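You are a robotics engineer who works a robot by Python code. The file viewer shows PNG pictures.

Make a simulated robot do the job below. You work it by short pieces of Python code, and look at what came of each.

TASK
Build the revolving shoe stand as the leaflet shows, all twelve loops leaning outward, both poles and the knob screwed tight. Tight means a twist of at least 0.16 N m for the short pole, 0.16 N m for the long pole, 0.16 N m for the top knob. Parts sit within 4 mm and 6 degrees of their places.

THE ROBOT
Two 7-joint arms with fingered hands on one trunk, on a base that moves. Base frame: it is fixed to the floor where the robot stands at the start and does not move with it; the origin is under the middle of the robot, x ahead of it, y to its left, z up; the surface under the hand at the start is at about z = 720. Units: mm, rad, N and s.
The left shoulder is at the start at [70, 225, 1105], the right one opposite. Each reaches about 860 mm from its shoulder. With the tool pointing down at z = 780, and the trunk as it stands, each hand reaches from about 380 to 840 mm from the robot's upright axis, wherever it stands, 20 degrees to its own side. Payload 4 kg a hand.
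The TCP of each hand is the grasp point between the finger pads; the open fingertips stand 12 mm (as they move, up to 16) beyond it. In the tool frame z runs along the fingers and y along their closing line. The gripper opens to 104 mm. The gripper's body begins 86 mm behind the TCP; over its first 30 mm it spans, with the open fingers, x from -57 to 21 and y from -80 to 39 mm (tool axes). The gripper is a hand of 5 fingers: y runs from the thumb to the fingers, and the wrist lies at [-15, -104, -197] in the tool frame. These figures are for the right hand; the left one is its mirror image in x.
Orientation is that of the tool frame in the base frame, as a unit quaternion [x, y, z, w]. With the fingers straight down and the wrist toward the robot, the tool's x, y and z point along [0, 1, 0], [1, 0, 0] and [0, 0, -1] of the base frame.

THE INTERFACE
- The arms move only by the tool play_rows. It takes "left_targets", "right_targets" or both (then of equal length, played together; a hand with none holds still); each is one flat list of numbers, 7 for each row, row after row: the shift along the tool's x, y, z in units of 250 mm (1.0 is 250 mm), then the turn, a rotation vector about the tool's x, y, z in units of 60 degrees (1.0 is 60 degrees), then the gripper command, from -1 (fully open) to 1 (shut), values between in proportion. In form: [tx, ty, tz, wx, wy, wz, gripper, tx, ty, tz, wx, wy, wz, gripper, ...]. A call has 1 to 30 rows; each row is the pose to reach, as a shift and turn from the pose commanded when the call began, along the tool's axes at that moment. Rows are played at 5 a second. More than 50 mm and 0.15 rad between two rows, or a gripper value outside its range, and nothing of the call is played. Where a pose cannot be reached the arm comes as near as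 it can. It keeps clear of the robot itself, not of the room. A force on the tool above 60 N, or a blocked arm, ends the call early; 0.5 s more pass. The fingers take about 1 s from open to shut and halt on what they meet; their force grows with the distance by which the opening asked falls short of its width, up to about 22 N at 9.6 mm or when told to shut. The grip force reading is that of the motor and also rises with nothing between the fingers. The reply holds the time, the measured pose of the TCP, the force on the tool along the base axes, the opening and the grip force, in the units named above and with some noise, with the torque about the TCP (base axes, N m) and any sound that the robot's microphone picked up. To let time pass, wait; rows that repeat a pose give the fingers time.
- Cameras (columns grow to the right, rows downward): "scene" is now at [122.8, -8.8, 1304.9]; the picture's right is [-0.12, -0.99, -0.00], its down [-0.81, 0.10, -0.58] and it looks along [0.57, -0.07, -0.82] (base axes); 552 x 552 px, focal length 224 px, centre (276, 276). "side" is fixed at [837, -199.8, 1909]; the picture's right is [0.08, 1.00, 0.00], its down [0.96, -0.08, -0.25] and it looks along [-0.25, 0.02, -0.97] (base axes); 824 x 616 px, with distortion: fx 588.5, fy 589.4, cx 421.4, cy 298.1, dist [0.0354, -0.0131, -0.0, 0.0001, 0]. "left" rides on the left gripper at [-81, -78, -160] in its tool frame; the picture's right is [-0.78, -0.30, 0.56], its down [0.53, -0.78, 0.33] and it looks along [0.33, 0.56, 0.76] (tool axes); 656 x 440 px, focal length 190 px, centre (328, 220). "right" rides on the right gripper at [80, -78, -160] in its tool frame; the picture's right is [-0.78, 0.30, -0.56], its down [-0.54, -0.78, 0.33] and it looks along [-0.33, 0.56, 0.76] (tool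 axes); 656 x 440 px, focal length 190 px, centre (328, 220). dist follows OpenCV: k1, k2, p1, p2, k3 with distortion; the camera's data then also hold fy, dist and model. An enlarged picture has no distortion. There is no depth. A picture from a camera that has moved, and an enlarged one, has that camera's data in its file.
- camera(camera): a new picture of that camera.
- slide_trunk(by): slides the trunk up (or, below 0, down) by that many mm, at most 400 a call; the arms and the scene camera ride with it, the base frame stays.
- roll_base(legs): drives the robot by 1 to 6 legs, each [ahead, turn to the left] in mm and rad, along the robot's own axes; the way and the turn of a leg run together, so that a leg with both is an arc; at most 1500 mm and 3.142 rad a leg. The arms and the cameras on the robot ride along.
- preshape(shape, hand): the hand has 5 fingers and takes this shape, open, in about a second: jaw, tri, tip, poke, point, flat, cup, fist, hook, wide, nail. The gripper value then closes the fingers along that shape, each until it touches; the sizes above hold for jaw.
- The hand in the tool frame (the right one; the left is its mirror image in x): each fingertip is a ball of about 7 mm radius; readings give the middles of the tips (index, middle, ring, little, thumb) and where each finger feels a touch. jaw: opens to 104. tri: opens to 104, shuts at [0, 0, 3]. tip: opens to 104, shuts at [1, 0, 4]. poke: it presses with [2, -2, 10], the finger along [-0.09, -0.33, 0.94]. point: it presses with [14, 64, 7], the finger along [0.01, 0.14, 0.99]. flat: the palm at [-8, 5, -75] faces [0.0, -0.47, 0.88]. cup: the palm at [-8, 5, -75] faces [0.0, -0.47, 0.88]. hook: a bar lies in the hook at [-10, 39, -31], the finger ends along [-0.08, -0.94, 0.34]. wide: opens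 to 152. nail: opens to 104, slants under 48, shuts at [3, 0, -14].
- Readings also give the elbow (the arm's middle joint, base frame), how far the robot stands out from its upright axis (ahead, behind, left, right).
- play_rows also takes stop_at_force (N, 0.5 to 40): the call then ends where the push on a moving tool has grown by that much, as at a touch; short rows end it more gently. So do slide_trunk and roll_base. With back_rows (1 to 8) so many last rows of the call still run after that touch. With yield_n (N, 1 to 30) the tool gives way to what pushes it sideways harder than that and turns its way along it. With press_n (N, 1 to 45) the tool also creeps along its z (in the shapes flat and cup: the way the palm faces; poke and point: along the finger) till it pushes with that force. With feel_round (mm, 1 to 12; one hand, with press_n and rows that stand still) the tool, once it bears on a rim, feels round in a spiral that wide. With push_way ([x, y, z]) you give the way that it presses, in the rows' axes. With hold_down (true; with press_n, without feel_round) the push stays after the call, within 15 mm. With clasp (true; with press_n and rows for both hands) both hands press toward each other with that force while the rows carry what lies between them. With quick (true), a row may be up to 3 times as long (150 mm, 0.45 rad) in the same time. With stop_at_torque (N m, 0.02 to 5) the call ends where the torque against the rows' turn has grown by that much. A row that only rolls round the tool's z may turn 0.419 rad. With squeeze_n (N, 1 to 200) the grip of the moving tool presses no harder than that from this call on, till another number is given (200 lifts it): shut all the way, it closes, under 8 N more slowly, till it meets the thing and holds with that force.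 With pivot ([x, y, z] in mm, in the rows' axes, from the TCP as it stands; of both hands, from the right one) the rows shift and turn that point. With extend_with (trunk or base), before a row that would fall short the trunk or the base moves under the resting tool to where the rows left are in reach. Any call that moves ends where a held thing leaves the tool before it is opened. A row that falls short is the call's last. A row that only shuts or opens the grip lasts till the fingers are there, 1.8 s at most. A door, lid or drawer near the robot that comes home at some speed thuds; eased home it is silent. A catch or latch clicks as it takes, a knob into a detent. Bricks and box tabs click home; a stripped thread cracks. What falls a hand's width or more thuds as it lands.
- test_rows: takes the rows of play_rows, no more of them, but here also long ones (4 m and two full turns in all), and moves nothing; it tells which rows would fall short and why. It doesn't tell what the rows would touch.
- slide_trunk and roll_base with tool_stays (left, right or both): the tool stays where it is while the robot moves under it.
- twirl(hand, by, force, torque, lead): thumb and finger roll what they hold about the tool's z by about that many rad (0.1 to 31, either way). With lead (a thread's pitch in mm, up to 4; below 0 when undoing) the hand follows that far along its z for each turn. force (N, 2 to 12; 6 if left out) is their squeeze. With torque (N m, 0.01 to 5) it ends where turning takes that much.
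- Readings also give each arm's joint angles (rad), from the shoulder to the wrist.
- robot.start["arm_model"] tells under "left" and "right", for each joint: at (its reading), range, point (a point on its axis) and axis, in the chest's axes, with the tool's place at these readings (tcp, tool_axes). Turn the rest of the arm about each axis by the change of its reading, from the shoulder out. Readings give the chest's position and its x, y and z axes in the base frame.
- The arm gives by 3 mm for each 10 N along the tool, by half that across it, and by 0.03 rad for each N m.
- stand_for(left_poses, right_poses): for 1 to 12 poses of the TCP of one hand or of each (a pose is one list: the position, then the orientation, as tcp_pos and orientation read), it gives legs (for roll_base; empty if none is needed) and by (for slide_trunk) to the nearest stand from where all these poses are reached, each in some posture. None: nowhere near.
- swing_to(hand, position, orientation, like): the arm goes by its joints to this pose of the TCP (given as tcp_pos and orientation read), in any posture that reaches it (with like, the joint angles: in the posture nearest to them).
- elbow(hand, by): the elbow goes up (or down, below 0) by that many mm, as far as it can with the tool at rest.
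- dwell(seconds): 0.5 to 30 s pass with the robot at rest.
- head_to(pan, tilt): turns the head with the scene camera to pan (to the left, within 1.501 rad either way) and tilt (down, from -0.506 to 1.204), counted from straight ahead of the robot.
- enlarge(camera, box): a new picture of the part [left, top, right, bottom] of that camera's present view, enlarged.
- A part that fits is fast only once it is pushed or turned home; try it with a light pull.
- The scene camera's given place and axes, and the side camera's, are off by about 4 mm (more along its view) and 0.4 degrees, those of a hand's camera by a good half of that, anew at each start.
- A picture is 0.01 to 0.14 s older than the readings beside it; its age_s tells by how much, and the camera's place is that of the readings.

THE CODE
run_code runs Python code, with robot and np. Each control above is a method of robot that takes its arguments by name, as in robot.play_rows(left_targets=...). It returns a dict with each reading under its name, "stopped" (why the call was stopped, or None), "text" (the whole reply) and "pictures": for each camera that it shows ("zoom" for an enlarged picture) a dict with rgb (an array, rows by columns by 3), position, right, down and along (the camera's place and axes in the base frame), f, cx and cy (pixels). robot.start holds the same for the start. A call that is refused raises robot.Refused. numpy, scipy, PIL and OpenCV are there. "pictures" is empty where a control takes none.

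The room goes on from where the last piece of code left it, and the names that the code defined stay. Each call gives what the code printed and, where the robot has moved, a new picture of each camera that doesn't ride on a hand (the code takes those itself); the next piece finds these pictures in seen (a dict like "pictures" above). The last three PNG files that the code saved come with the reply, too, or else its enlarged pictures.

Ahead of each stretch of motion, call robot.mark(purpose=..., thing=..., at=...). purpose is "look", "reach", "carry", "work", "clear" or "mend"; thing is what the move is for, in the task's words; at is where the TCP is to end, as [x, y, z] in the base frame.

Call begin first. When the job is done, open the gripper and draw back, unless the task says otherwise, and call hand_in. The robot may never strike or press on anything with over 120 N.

Request:
begin()

```text
The code runs in /workdir/runs/start0.
clock: 0.0
left_tcp_pos: [591.7, -74.4, 1051.3]
left_orientation: [0.707, 0.707, 0.0, 0.0]
left_contact_force: [-0.2, 0.2, -0.2]
left_wrist_torque: [-0.01, 0.02, -0.01]
left_width: 103.7
left_finger_force: 0.0
left_shape: jaw
left_fingertips: [[-5.7, 57.6, 3.9], [11.0, 59.0, 4.2], [28.2, 60.2, 0.0], [42.9, 56.6, -19.4], [0.0, -58.4, 1.6]]
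left_joint angles: [1.892, 0.08, -1.553, 1.356, -1.885, 1.494, -1.857]
left_elbow: [382.0, 231.5, 1211.4]
right_tcp_pos: [368.8, -487.0, 1023.8]
right_orientation: [0.707, 0.707, 0.0, -0.001]
right_contact_force: [-0.5, 0.2, -0.1]
right_wrist_torque: [0.03, -0.02, 0.01]
right_width: 103.6
right_finger_force: 0.0
right_shape: jaw
right_fingertips: [[6.1, 58.2, 3.0], [-11.2, 58.7, 4.2], [-27.2, 59.3, -0.2], [-42.3, 56.6, -19.2], [1.0, -58.9, 2.3]]
right_joint angles: [0.777, 2.19, -0.749, 2.086, 1.96, -0.826, 0.077]
right_elbow: [-46.2, -500.6, 1241.6]
trunk travel left (down, up): [-600.0, 340.0]
robot x, y, heading: [-1.7, 1.2, -0.001]
stands out: [666.0, 270.0, 308.0, 574.0]
chest position: [0.2, 0.9, 1104.9]
chest axes: [[1.0, 0.0, -0.0001], [0.0, 1.0, 0.0002], [0.0001, -0.0002, 1.0]]
head pan, tilt: [-0.117, 0.955]
at 0 s; pictures: scene, side
```

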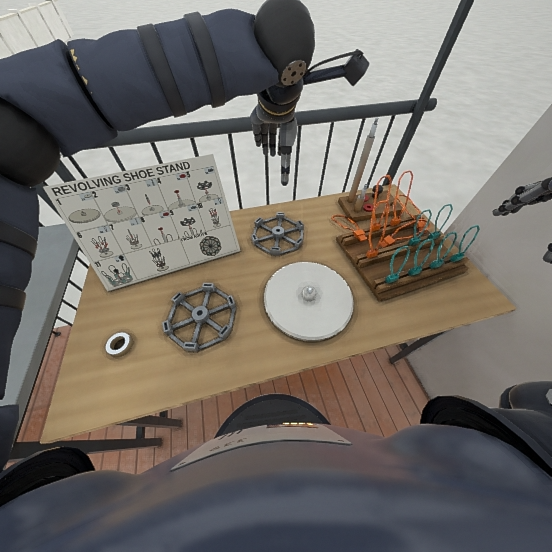

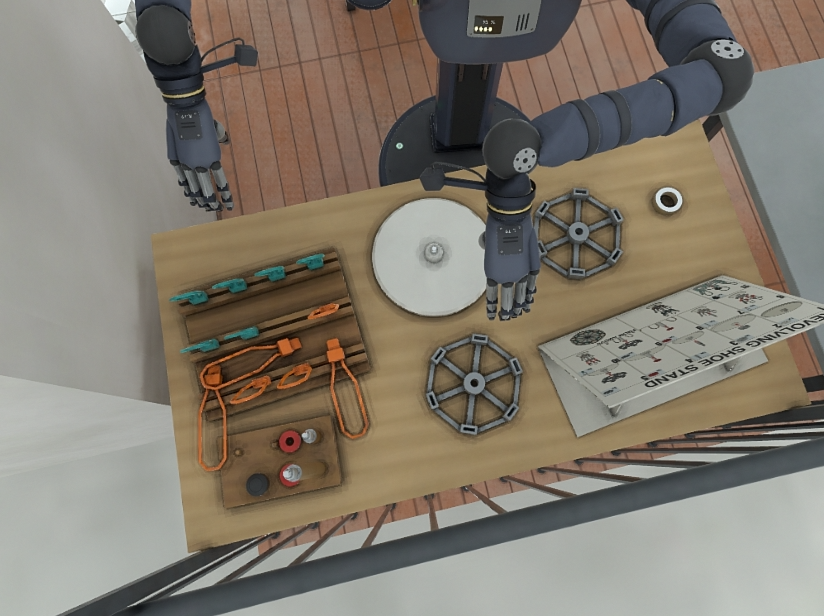

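```python
from PIL import Image
import cv2, json
def save(p, name):
    Image.fromarray(p['rgb']).save(name)
r = robot.enlarge(camera="scene", box=[40,140,250,300])
print(r['text'])
p=r['pictures']['zoom']; print(p['rgb'].shape, {k:v for k,v in p.items() if k!='rgb'})
save(p,'leaf.png')
print(robot.start.keys())
print(robot.start['arm_model'])
```

```text
2.63 times; it has an f, cx and cy of its own
(552, 552, 3) {'position': array([ 122.8,   -8.8, 1304.9]), 'right': array([-1.164e-01, -9.932e-01, -2.000e-04]), 'down': array([-0.8111,  0.0951, -0.5771]), 'along': array([ 0.5731, -0.067 , -0.8167]), 'f': 588.8, 'cx': 620.3, 'cy': 423.2, 'age_s': 0.025}
dict_keys(['stopped', 'text', 'clock', 'left_tcp_pos', 'left_orientation', 'left_contact_force', 'left_wrist_torque', 'left_width', 'left_finger_force', 'left_shape', 'left_fingertips', 'left_joint angles', 'left_elbow', 'right_tcp_pos', 'right_orientation', 'right_contact_force', 'right_wrist_torque', 'right_width', 'right_finger_force', 'right_shape', 'right_fingertips', 'right_joint angles', 'right_elbow', 'trunk travel left (down, up)', 'robot x, y, heading', 'stands out', 'chest position', 'chest axes', 'head pan, tilt', 'pictures', 'arm_model'])
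{'left': {'at': [1.89229, 0.08098, -1.55299, 1.3556, -1.8853, 1.49418, -1.8579], 'range': [[-1.15192, 2.96706], [-0.40143, 2.56563], [-2.56563, 2.56563], [0.03491, 2.51327], [-2.86234, 2.86234], [-2.00713, 2.00713], [-3.00197, 3.00197]], 'point': [[69.8, 155.2, 0.0], [69.8, 225.2, 0.0], [163.5, 233.2, 31.2], [383.3, 232.0, 104.8], [428.4, 143.0, 121.6], [485.7, -58.6, 144.6], [518.8, -58.6, 100.7]], 'axis': [[0.0, -1.0, 0.0002], [-0.3161, 0.0002, 0.9487], [-0.9456, -0.081, -0.315], [0.3174, -0.0179, -0.9481], [-0.2715, 0.9563, -0.109], [0.7659, 0.2832, 0.5773], [-0.602, 0.0001, 0.7985]], 'slides': [False, False, False, False, False, False, False], 'tcp': [590.1, -73.6, -52.6], 'tool_axes': [[0.0, 1.0, -0.0001], [1.0, 0.0, 0.0002], [0.0002, -0.0001, -1.0]]}, 'right': {'at': [0.77597, 2.19056, -0.74857, 2.08567, 1.96, -0.82467, 0.07662], 'range': [[-1.15192, 2.96706], [-0.40143, 2.56563], [-2.56563, 2.56563], [0.03491, 2.51327], [-2.86234, 2.86234], [-2.00713, 2.00713], [-3.00197, 3.00197]], 'point': [[69.8, -154.8, 0.1], [69.8, -224.8, 0.1], [29.6, -305.4, 41.2], [-46.2, -501.3, 139.3], [54.2, -513.7, 137.6], [263.6, -501.7, 116.2], [296.7, -501.7, 72.3]], 'axis': [[0.0, -1.0, 0.0002], [-0.7136, -0.0001, -0.7005], [-0.4069, -0.8139, 0.4147], [0.0679, 0.4257, 0.9023], [0.9932, 0.0568, -0.1015], [0.0617, -0.9971, 0.0452], [0.6017, 0.001, -0.7987]], 'slides': [False, False, False, False, False, False, False], 'tcp': [368.0, -486.5, -81.0], 'tool_axes': [[-0.0006, 1.0, 0.0008], [1.0, 0.0006, -0.0001], [-0.0001, 0.0008, -1.0]]}}
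at 0 s; pictures: leaf.png
```

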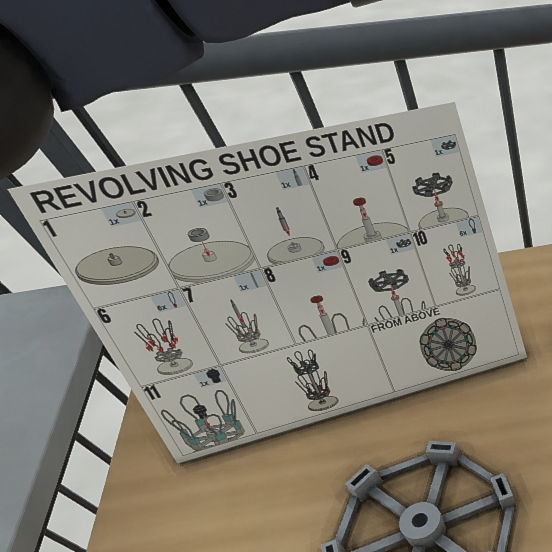

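```python
def zoom(cam, box, name=None, scale=1):
    r = robot.enlarge(camera=cam, box=list(box))
    p = r['pictures']['zoom']
    if name:
        im = Image.fromarray(p['rgb'])
        if scale!=1: im = im.resize((int(im.width*scale), int(im.height*scale)), Image.LANCZOS)
        im.save(name)
    return p
zoom('scene',[55,185,147,277],'a.png',2)
zoom('scene',[135,160,227,252],'b.png',2)
zoom('scene',[90,215,182,307],'c.png',2)
```

```text
at 0 s; pictures: a.png, b.png, c.png
```

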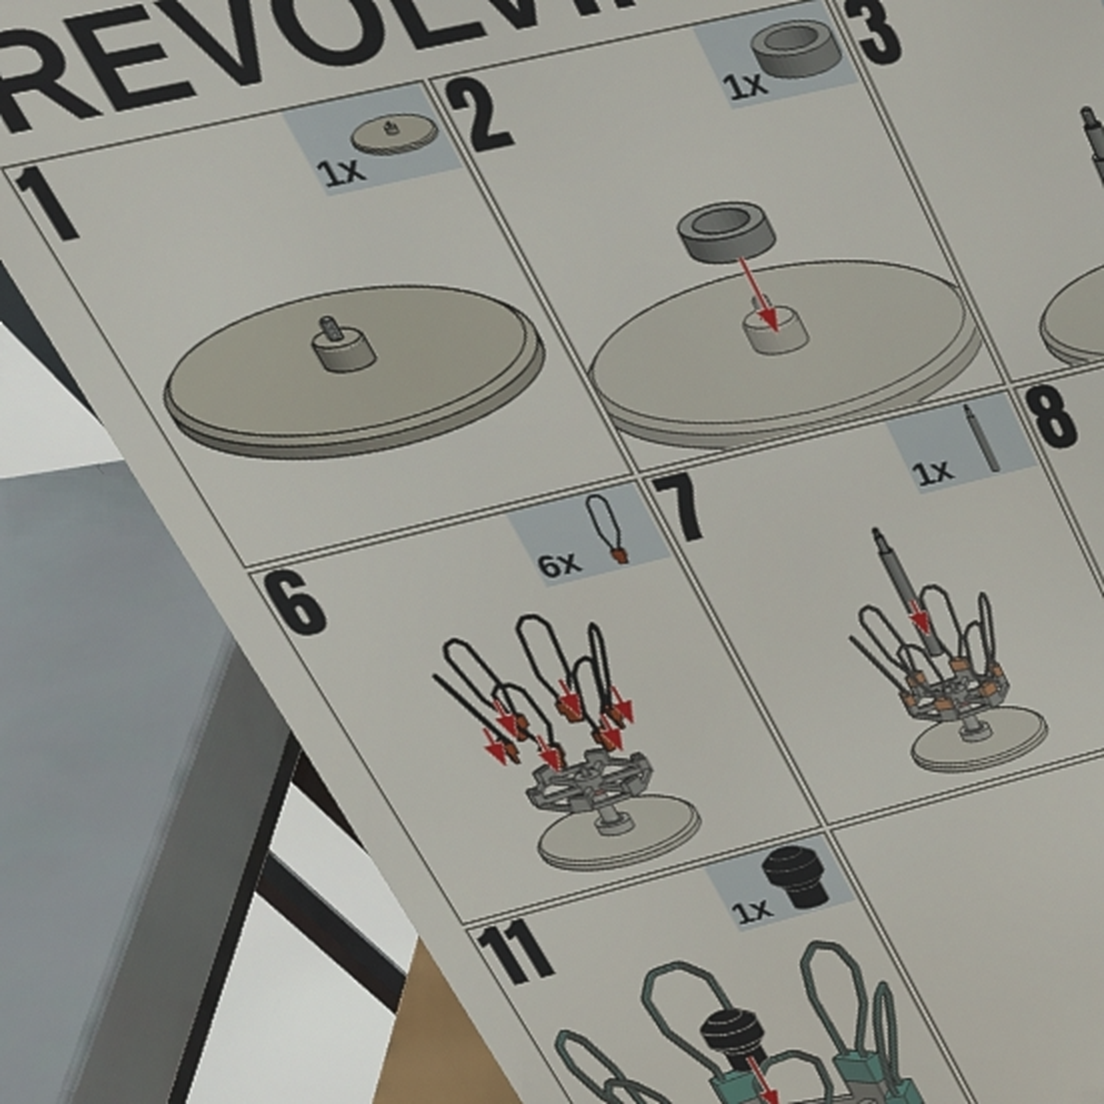

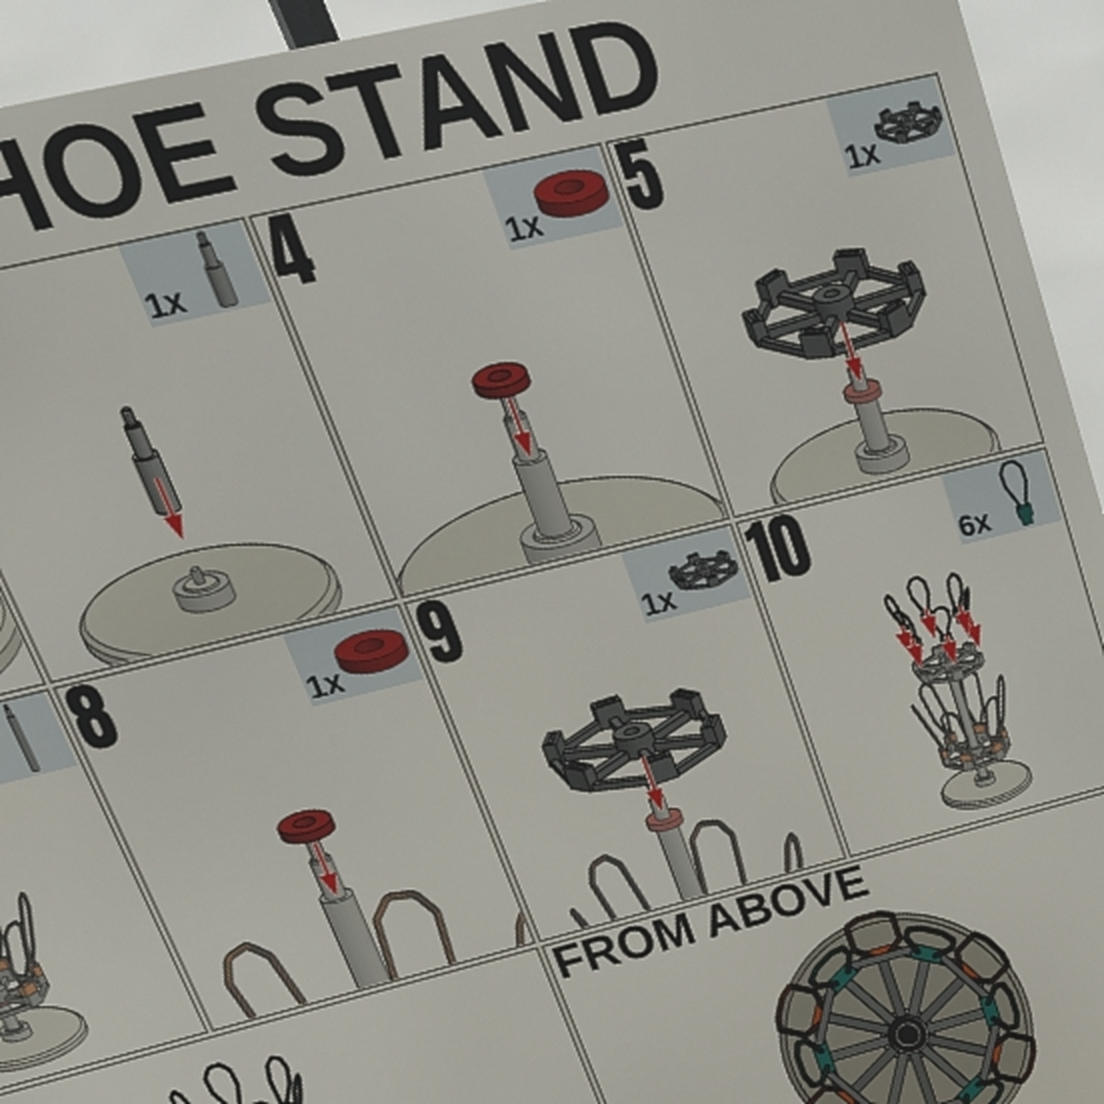

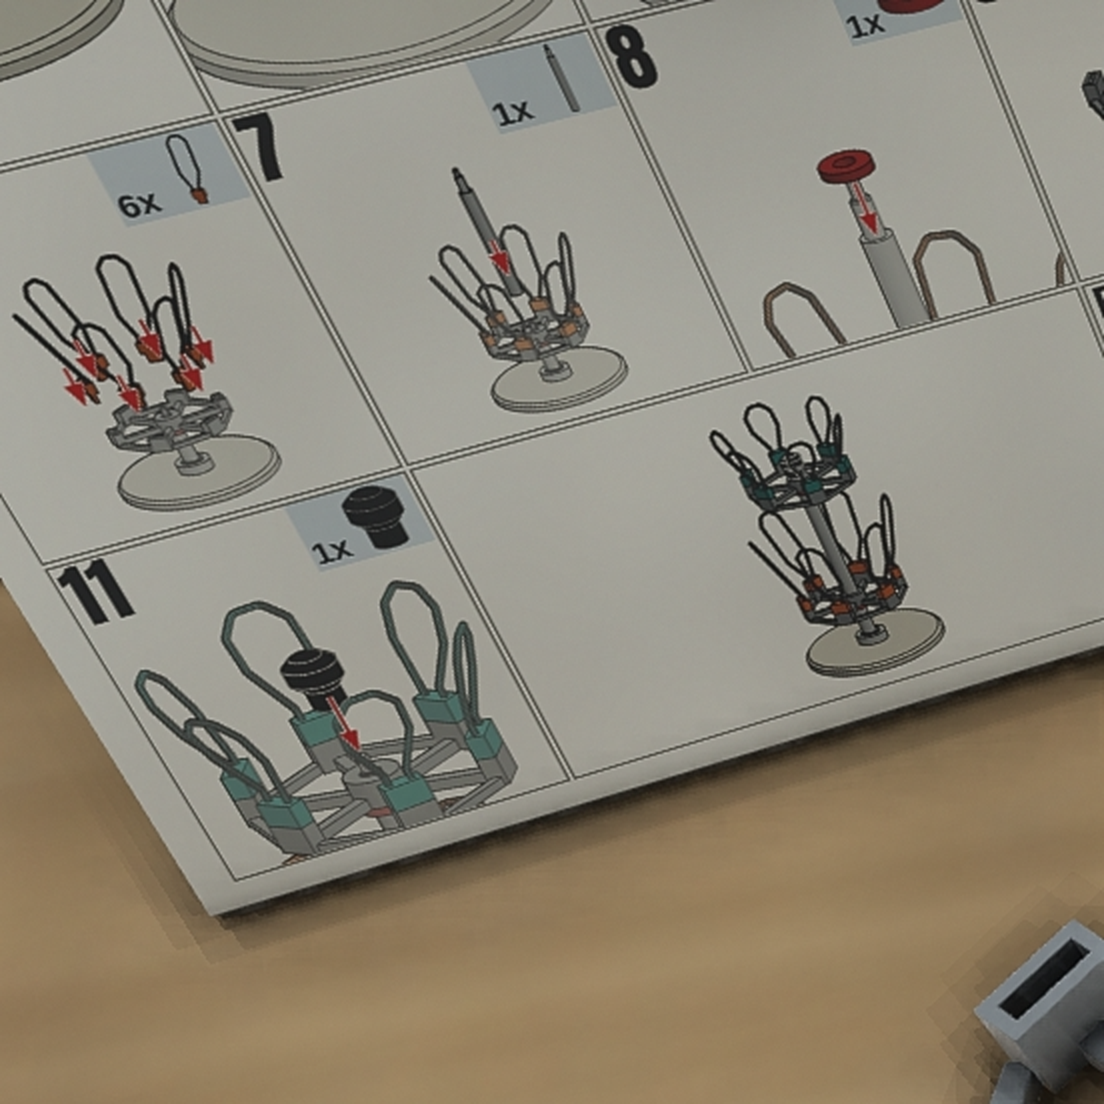

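```python
zoom('scene',[165,195,245,275],'a.png',2)
zoom('scene',[325,165,485,325],'b.png',2)
zoom('side',[160,230,400,530],'c.png',1.5)
```

```text
at 0 s; pictures: a.png, b.png, c.png
```

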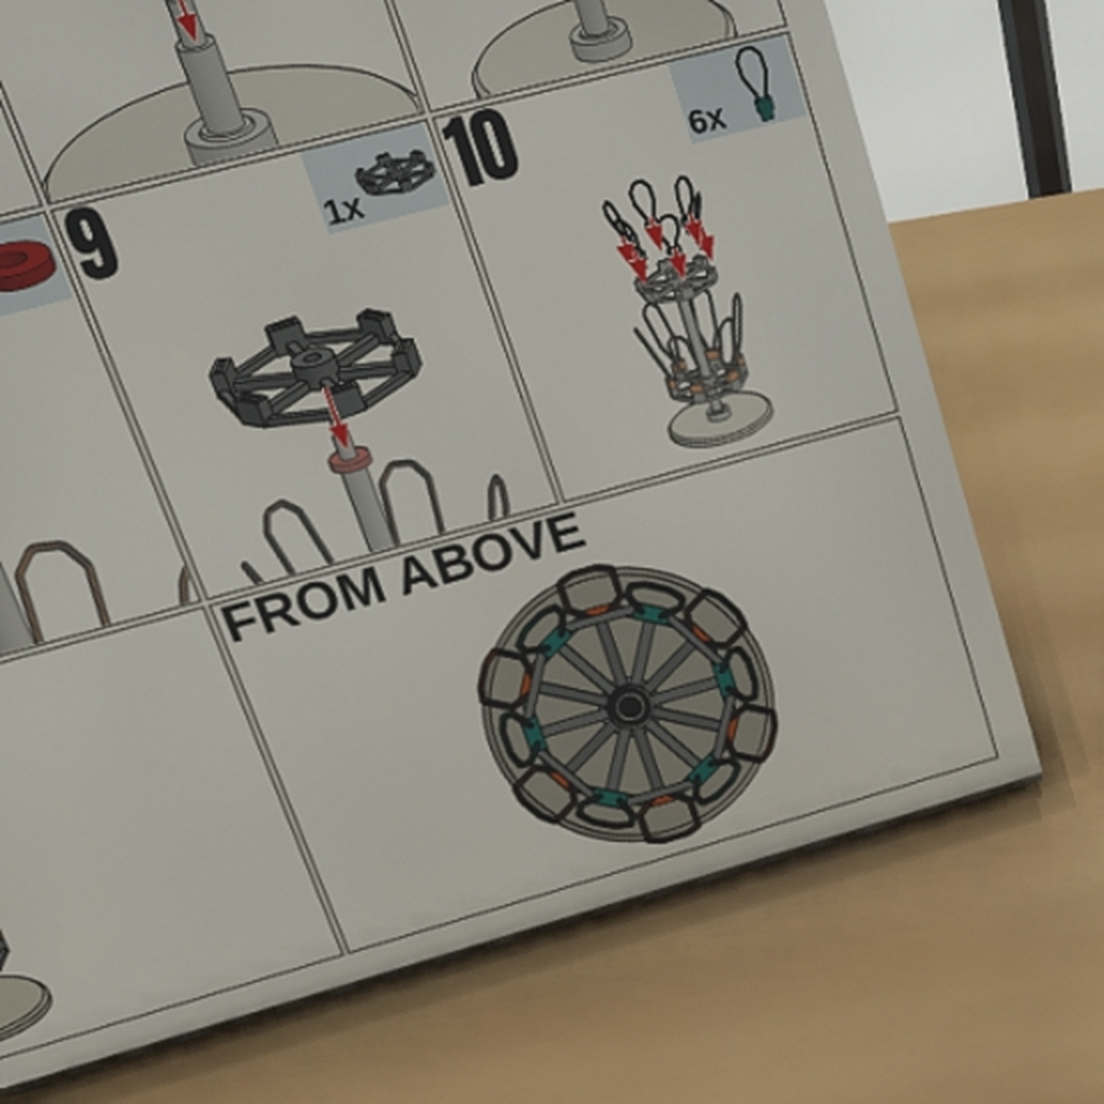

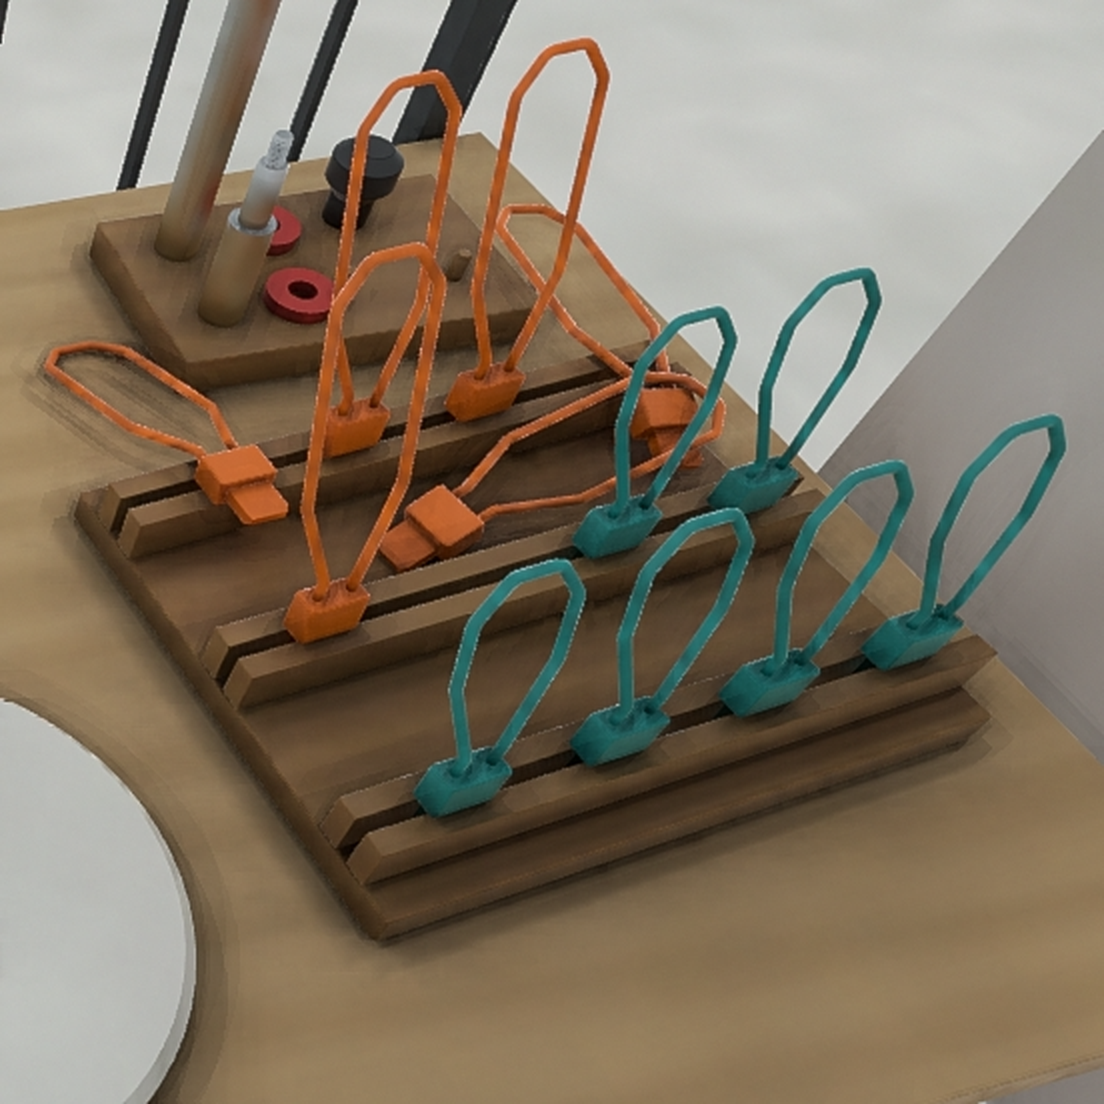

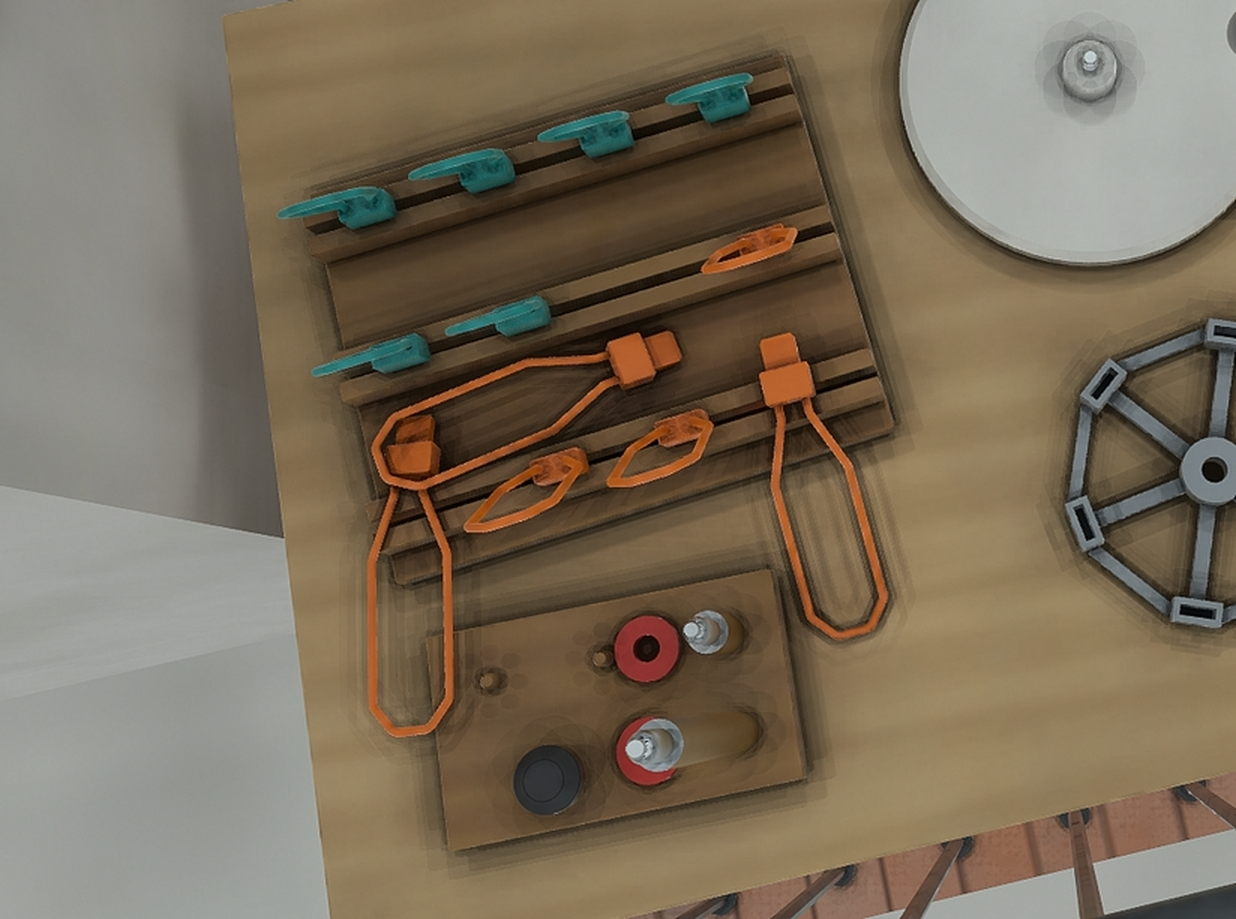

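```python
pz={}
pz['s1']=zoom('side',[360,180,500,320],'a.png',1.5)
pz['s2']=zoom('side',[410,320,540,450],'b.png',1.5)
pz['s3']=zoom('side',[510,165,700,295],'c.png',1.5)
for k,p in pz.items(): print(k,p['rgb'].shape,{a:b for a,b in p.items() if a!='rgb'})
print({k:{a:b for a,b in p.items() if a!='rgb'} for k,p in robot.start['pictures'].items()})
```

```text
s1 (613, 824, 3) {'position': array([ 837. , -199.8, 1909. ]), 'right': array([0.0844, 0.9964, 0.    ]), 'down': array([ 0.9641, -0.0816, -0.2527]), 'along': array([-0.2518,  0.0213, -0.9675]), 'f': 2585.6, 'cx': 374.3, 'cy': 517.2, 'age_s': 0.032}
s2 (613, 824, 3) {'position': array([ 837. , -199.8, 1909. ]), 'right': array([0.0844, 0.9964, 0.    ]), 'down': array([ 0.9641, -0.0816, -0.2527]), 'along': array([-0.2518,  0.0213, -0.9675]), 'f': 2786.3, 'cx': 158.6, 'cy': -103.5, 'age_s': 0.032}
s3 (613, 824, 3) {'position': array([ 837. , -199.8, 1909. ]), 'right': array([0.0844, 0.9964, 0.    ]), 'down': array([ 0.9641, -0.0816, -0.2527]), 'along': array([-0.2518,  0.0213, -0.9675]), 'f': 2576.9, 'cx': -387.2, 'cy': 603.4, 'age_s': 0.032}
{'scene': {'position': array([ 122.8,   -8.8, 1304.9]), 'right': array([-1.164e-01, -9.932e-01, -2.000e-04]), 'down': array([-0.8111,  0.0951, -0.5771]), 'along': array([ 0.5731, -0.067 , -0.8167]), 'f': 224.0, 'cx': 276.0, 'cy': 276.0, 'age_s': 0.025}, 'right': {'position': array([ 290.6, -408.4, 1182.9]), 'right': array([ 0.2973, -0.7765,  0.5556]), 'down': array([-0.7761, -0.5354, -0.333 ]), 'along': array([ 0.5561, -0.3323, -0.7619]), 'f': 189.9, 'cx': 328.0, 'cy': 220.0, 'age_s': 0.038}, 'left': {'position': array([ 512.3, -155.2, 1212.5]), 'right': array([-0.2958, -0.7763, -0.5565]), 'down': array([-0.7761,  0.535 , -0.3339]), 'along': array([ 0.557 ,  0.3331, -0.7608]), 'f':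 189.9, 'cx': 328.0, 'cy': 220.0, 'age_s': 0.043}, 'side': {'position': array([ 837. , -199.8, 1909. ]), 'right': array([0.0844, 0.9964, 0.    ]), 'down': array([ 0.9641, -0.0816, -0.2527]), 'along': array([-0.2518,  0.0213, -0.9675]), 'f': 588.5, 'cx': 421.4, 'cy': 298.1, 'fy': 589.4, 'dist': array([ 0.0354, -0.0131, -0.    ,  0.0001,  0.    ]), 'model': 'radial', 'age_s': 0.032}}
at 0 s; pictures: a.png, b.png, c.png
```

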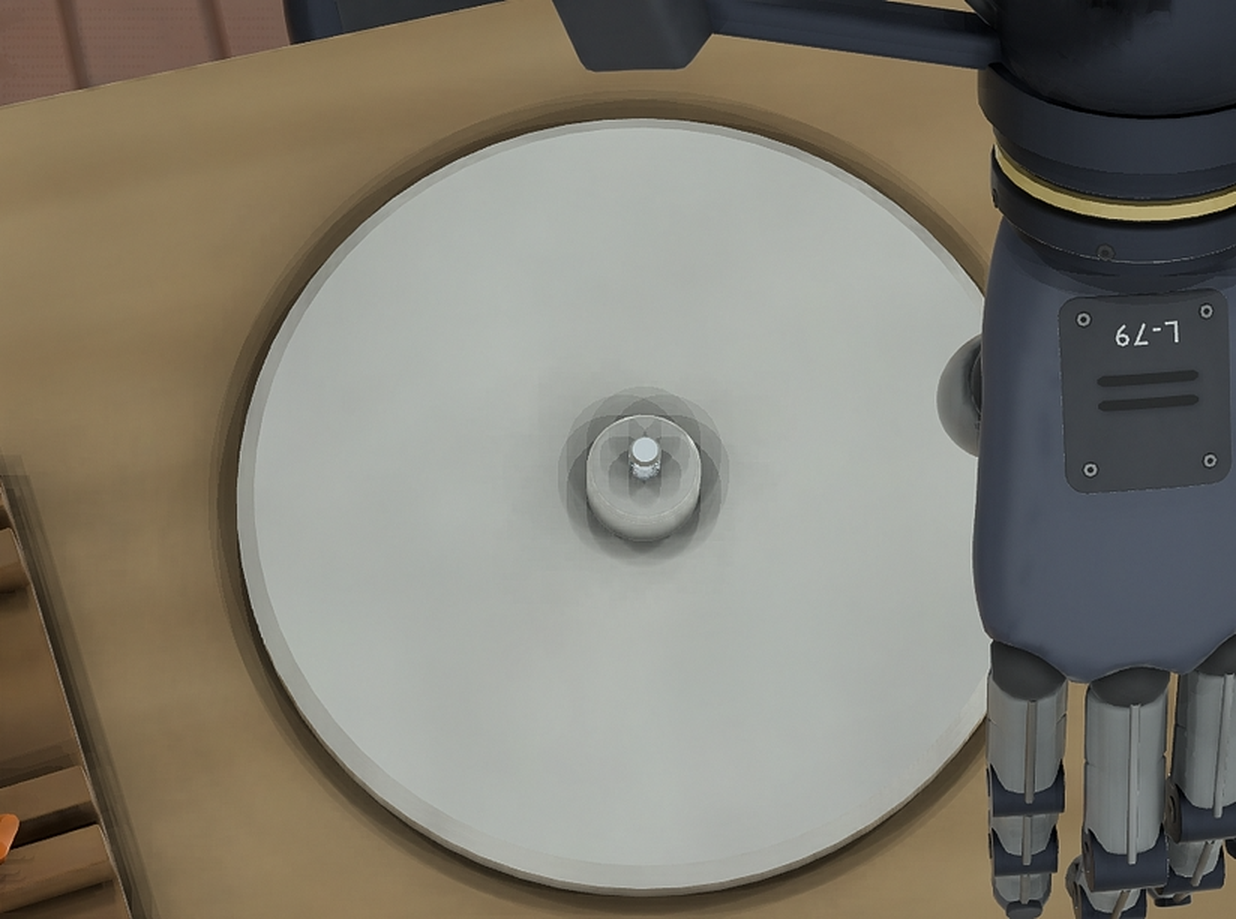

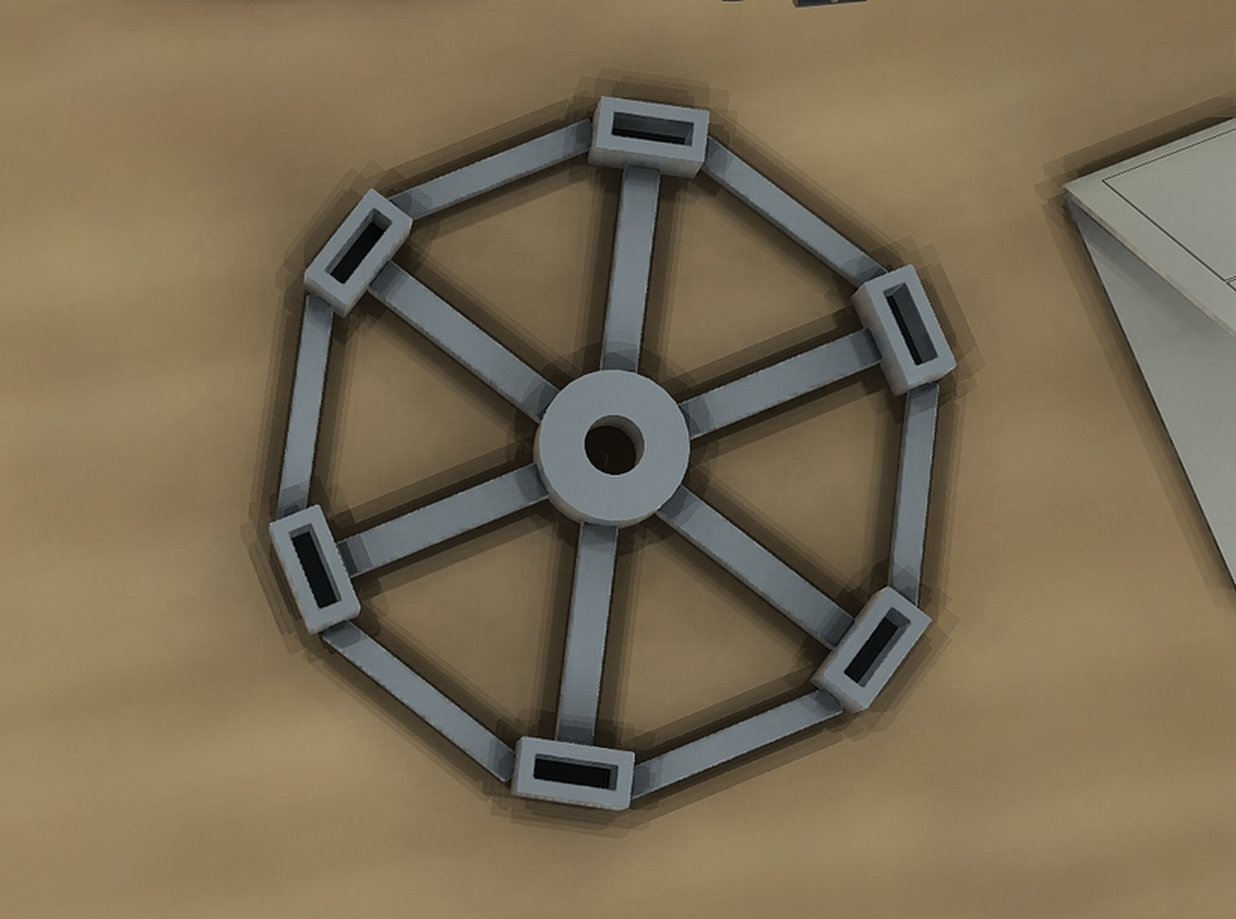

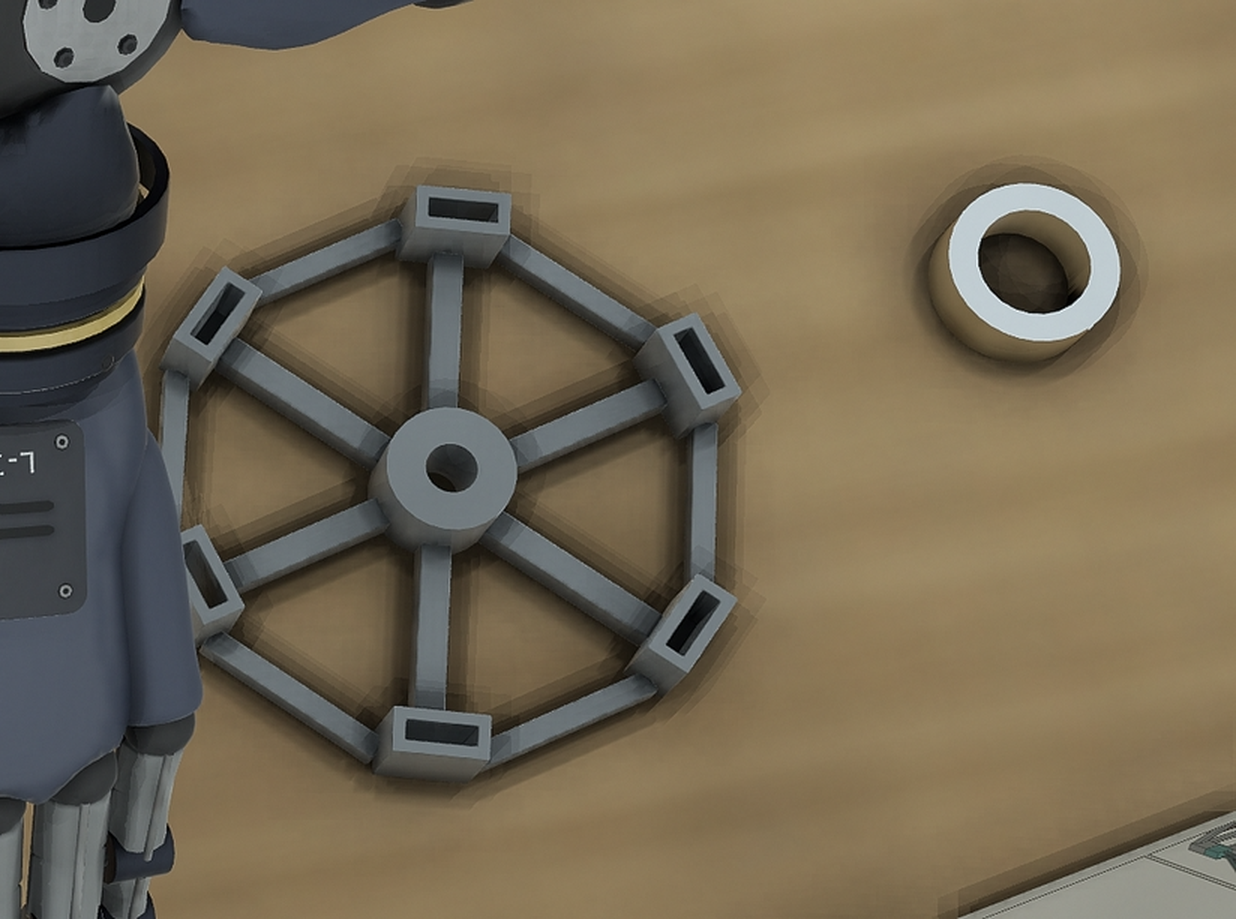

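```python
pz['c1']=zoom('scene',[255,245,365,355],'a.png',2)
pz['c2']=zoom('scene',[235,190,327,282],'b.png',2)
pz['c3']=zoom('scene',[95,245,245,395],'c.png',2)
```

```text
at 0 s; pictures: a.png, b.png, c.png
```

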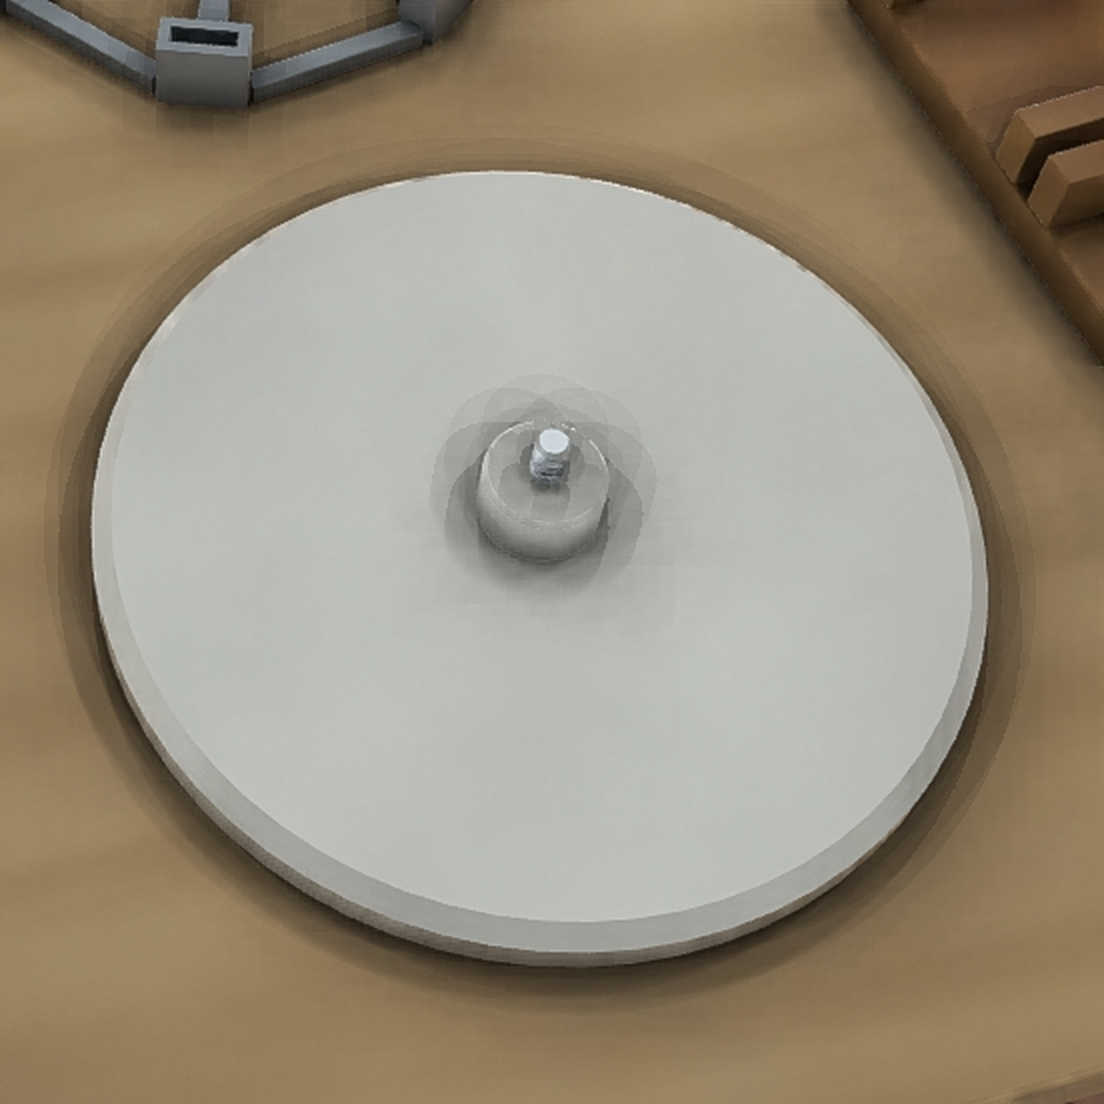

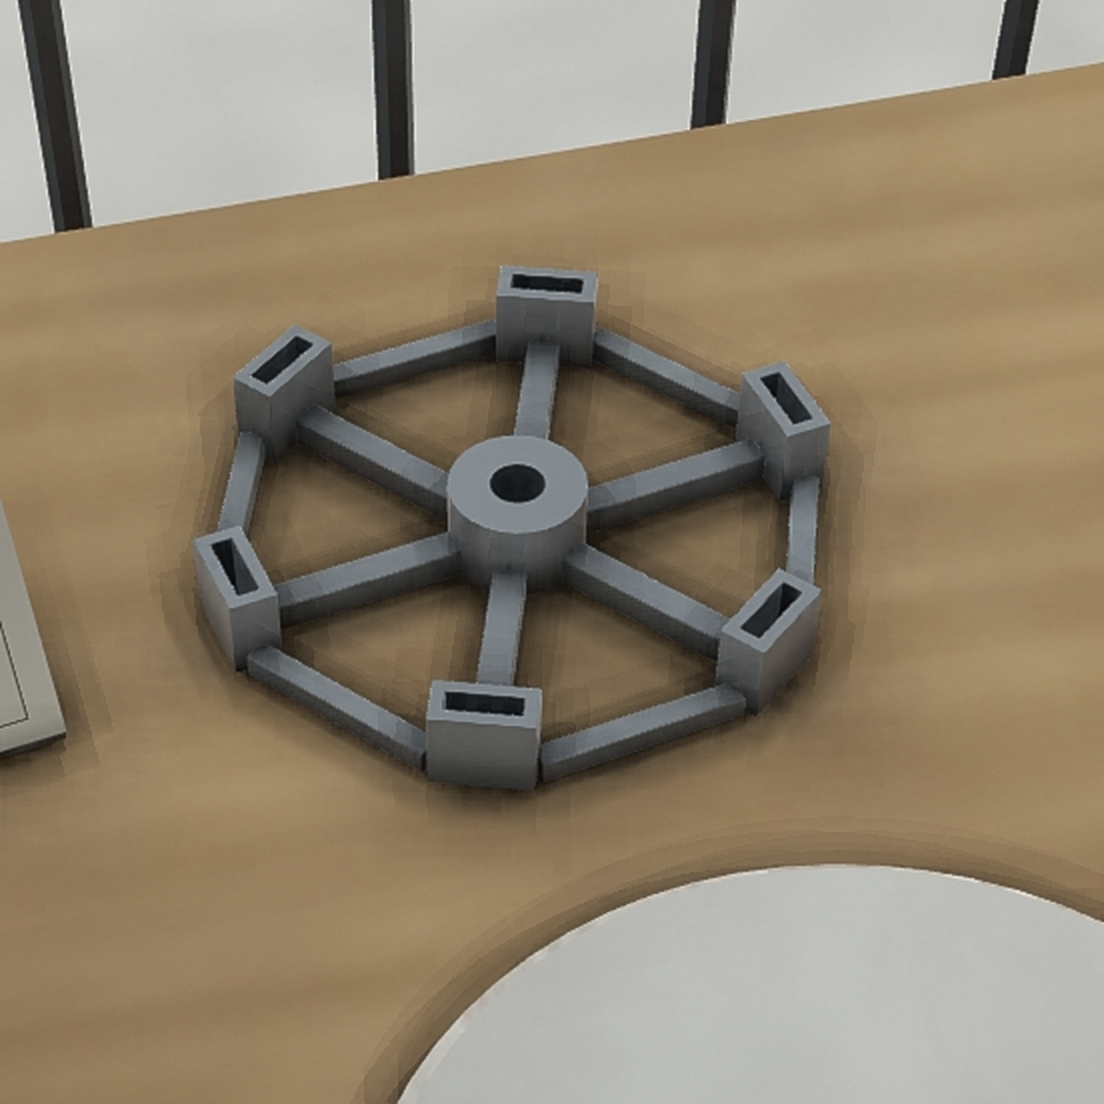

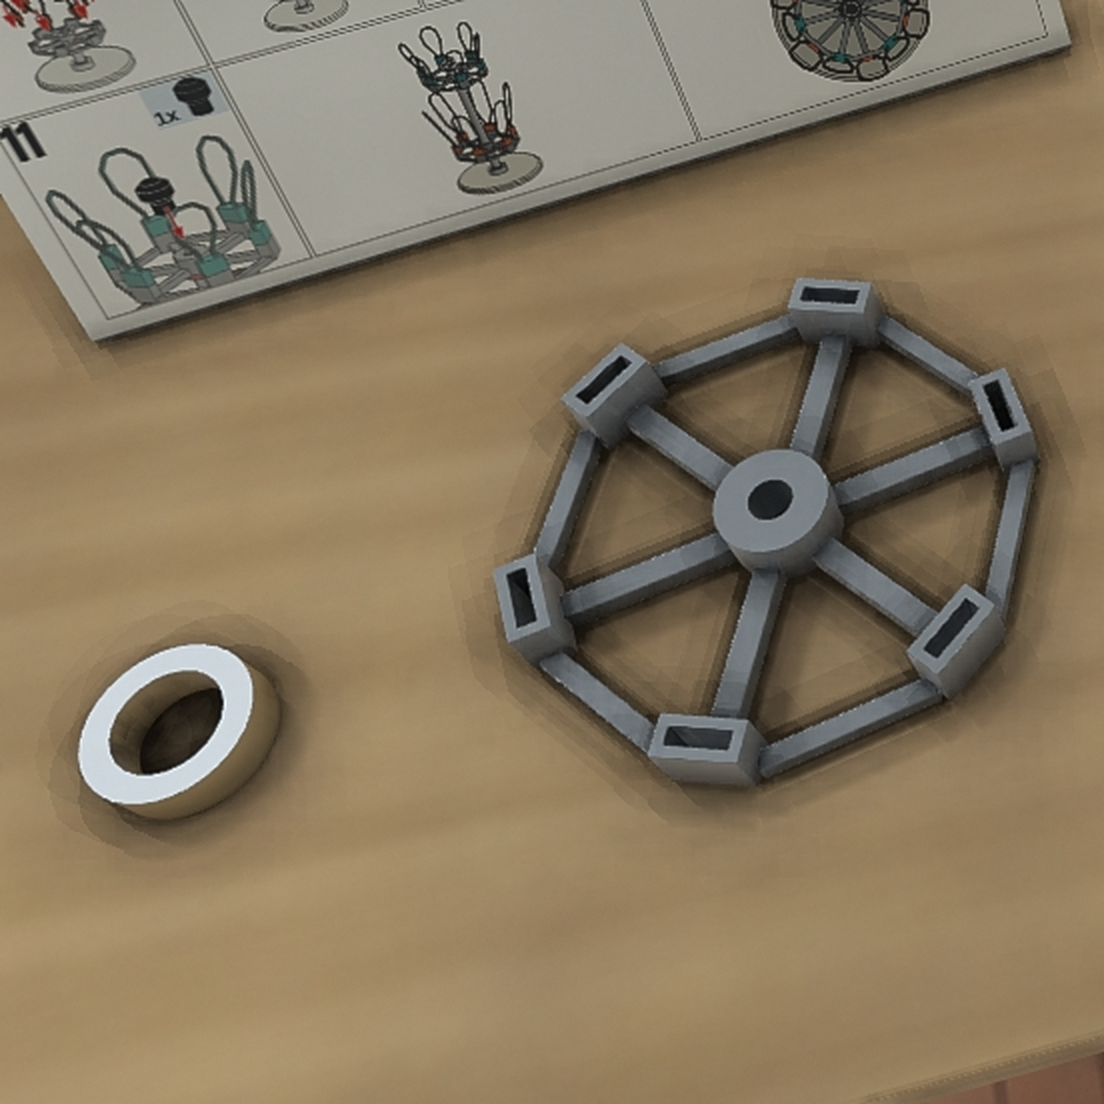

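```python
np.set_printoptions(precision=1, suppress=True, linewidth=160)
def ray(p,u,v,s=1):
    u=(u+0.5)/s-0.5 if False else u/s; v=v/s
    if 'dist' in p:
        K=np.array([[p['f'],0,p['cx']],[0,p['fy'],p['cy']],[0,0,1]])
        xy=cv2.undistortPoints(np.array([[[u,v]]],float),K,np.array(p['dist']))[0,0]
    else:
        xy=[(u-p['cx'])/p['f'],(v-p['cy'])/p['f']]
    d=np.array(p['along'])+xy[0]*np.array(p['right'])+xy[1]*np.array(p['down'])
    return np.array(p['position'],float), d/np.linalg.norm(d)
def tri(*rays):
    A=np.zeros((3,3));b=np.zeros(3)
    for o,d in rays:
        M=np.eye(3)-np.outer(d,d);A+=M;b+=M@o
    x=np.linalg.solve(A,b)
    return x,[round(float(np.linalg.norm((np.eye(3)-np.outer(d,d))@(x-o))),1) for o,d in rays]
def onz(r,z):
    o,d=r; return o+d*(z-o[2])/d[2]
def proj(p,X,s=1):
    X=np.asarray(X,float)-p['position']
    z=X@p['along']; x=X@p['right']/z; y=X@p['down']/z
    if 'dist' in p:
        r2=x*x+y*y;k=1+p['dist'][0]*r2+p['dist'][1]*r2*r2
        return np.stack([(p['cx']+p['f']*x*k)*s,(p['cy']+p['fy']*y*k)*s],-1)
    return np.stack([(p['cx']+p['f']*x)*s,(p['cy']+p['f']*y)*s],-1)
print('stud top',tri(ray(pz['s1'],645,450,1.5),ray(pz['c1'],553,441,2)))
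print('boss top',tri(ray(pz['s1'],644,467,1.5),ray(pz['c1'],545,472,2)))
print('wheel A hub',tri(ray(pz['s2'],614,445,1.5),ray(pz['c2'],518,483,2)))
for a,b in [((653,128),(484,702)),((360,246),(770,608)),((315,568),(786,397)),((575,773),(547,283)),((872,648),(282,359)),((911,323),(235,567))]:
    print(' slot',tri(ray(pz['s2'],*a,1.5),ray(pz['c2'],*b,2)))
print('wheel B hub',tri(ray(pz['s3'],452,467,1.5),ray(pz['c3'],770,499,2)))
for a,b in [((463,209),(698,738)),((218,312),(951,629)),((442,732),(829,295)),((694,622),(604,379)),((701,360),(521,597))]:
    print(' slot',tri(ray(pz['s3'],*a,1.5),ray(pz['c3'],*b,2)))
print('ring',tri(ray(pz['s3'],1034,262,1.5),ray(pz['c3'],166,723,2)))
pl=robot.camera(camera='left')['pictures']['left']; pr=robot.camera(camera='right')['pictures']['right']
Image.fromarray(pl['rgb']).resize((1312,880),Image.LANCZOS).save('a.png')
Image.fromarray(pr['rgb']).resize((1312,880),Image.LANCZOS).save('b.png')
```

```text
stud top (array([ 440.1, -140.9,  774.8]), [0.6, 0.6])
boss top (array([ 440. , -140.7,  758.4]), [0.5, 0.5])
wheel A hub (array([714.2, -85.2, 744.7]), [0.6, 0.6])
 slot (array([626.7, -64.9, 746.7]), [0.6, 0.6])
 slot (array([ 653.1, -150.4,  746.5]), [0.5, 0.5])
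 slot (array([ 740.9, -171. ,  745.8]), [0.6, 0.6])
 slot (array([ 801.8, -105.3,  746. ]), [0.5, 0.5])
 slot (array([775.6, -20.1, 746.1]), [0.3, 0.3])
 slot (array([687.7,   0.8, 746.2]), [0.6, 0.6])
wheel B hub (array([417.4, 167.9, 745.1]), [0.2, 0.2])
 slot (array([329.1, 184.9, 745.8]), [0.2, 0.2])
 slot (array([358.2, 100.1, 745.8]), [0.4, 0.4])
 slot (array([505.5, 150.9, 746.5]), [0.2, 0.2])
 slot (array([476.2, 235.8, 746.6]), [0.3, 0.3])
 slot (array([388.1, 253.2, 746.1]), [0.2, 0.2])
ring (array([359.3, 372.1, 736.6]), [0.4, 0.4])
at 0 s; pictures: a.png, b.png
```

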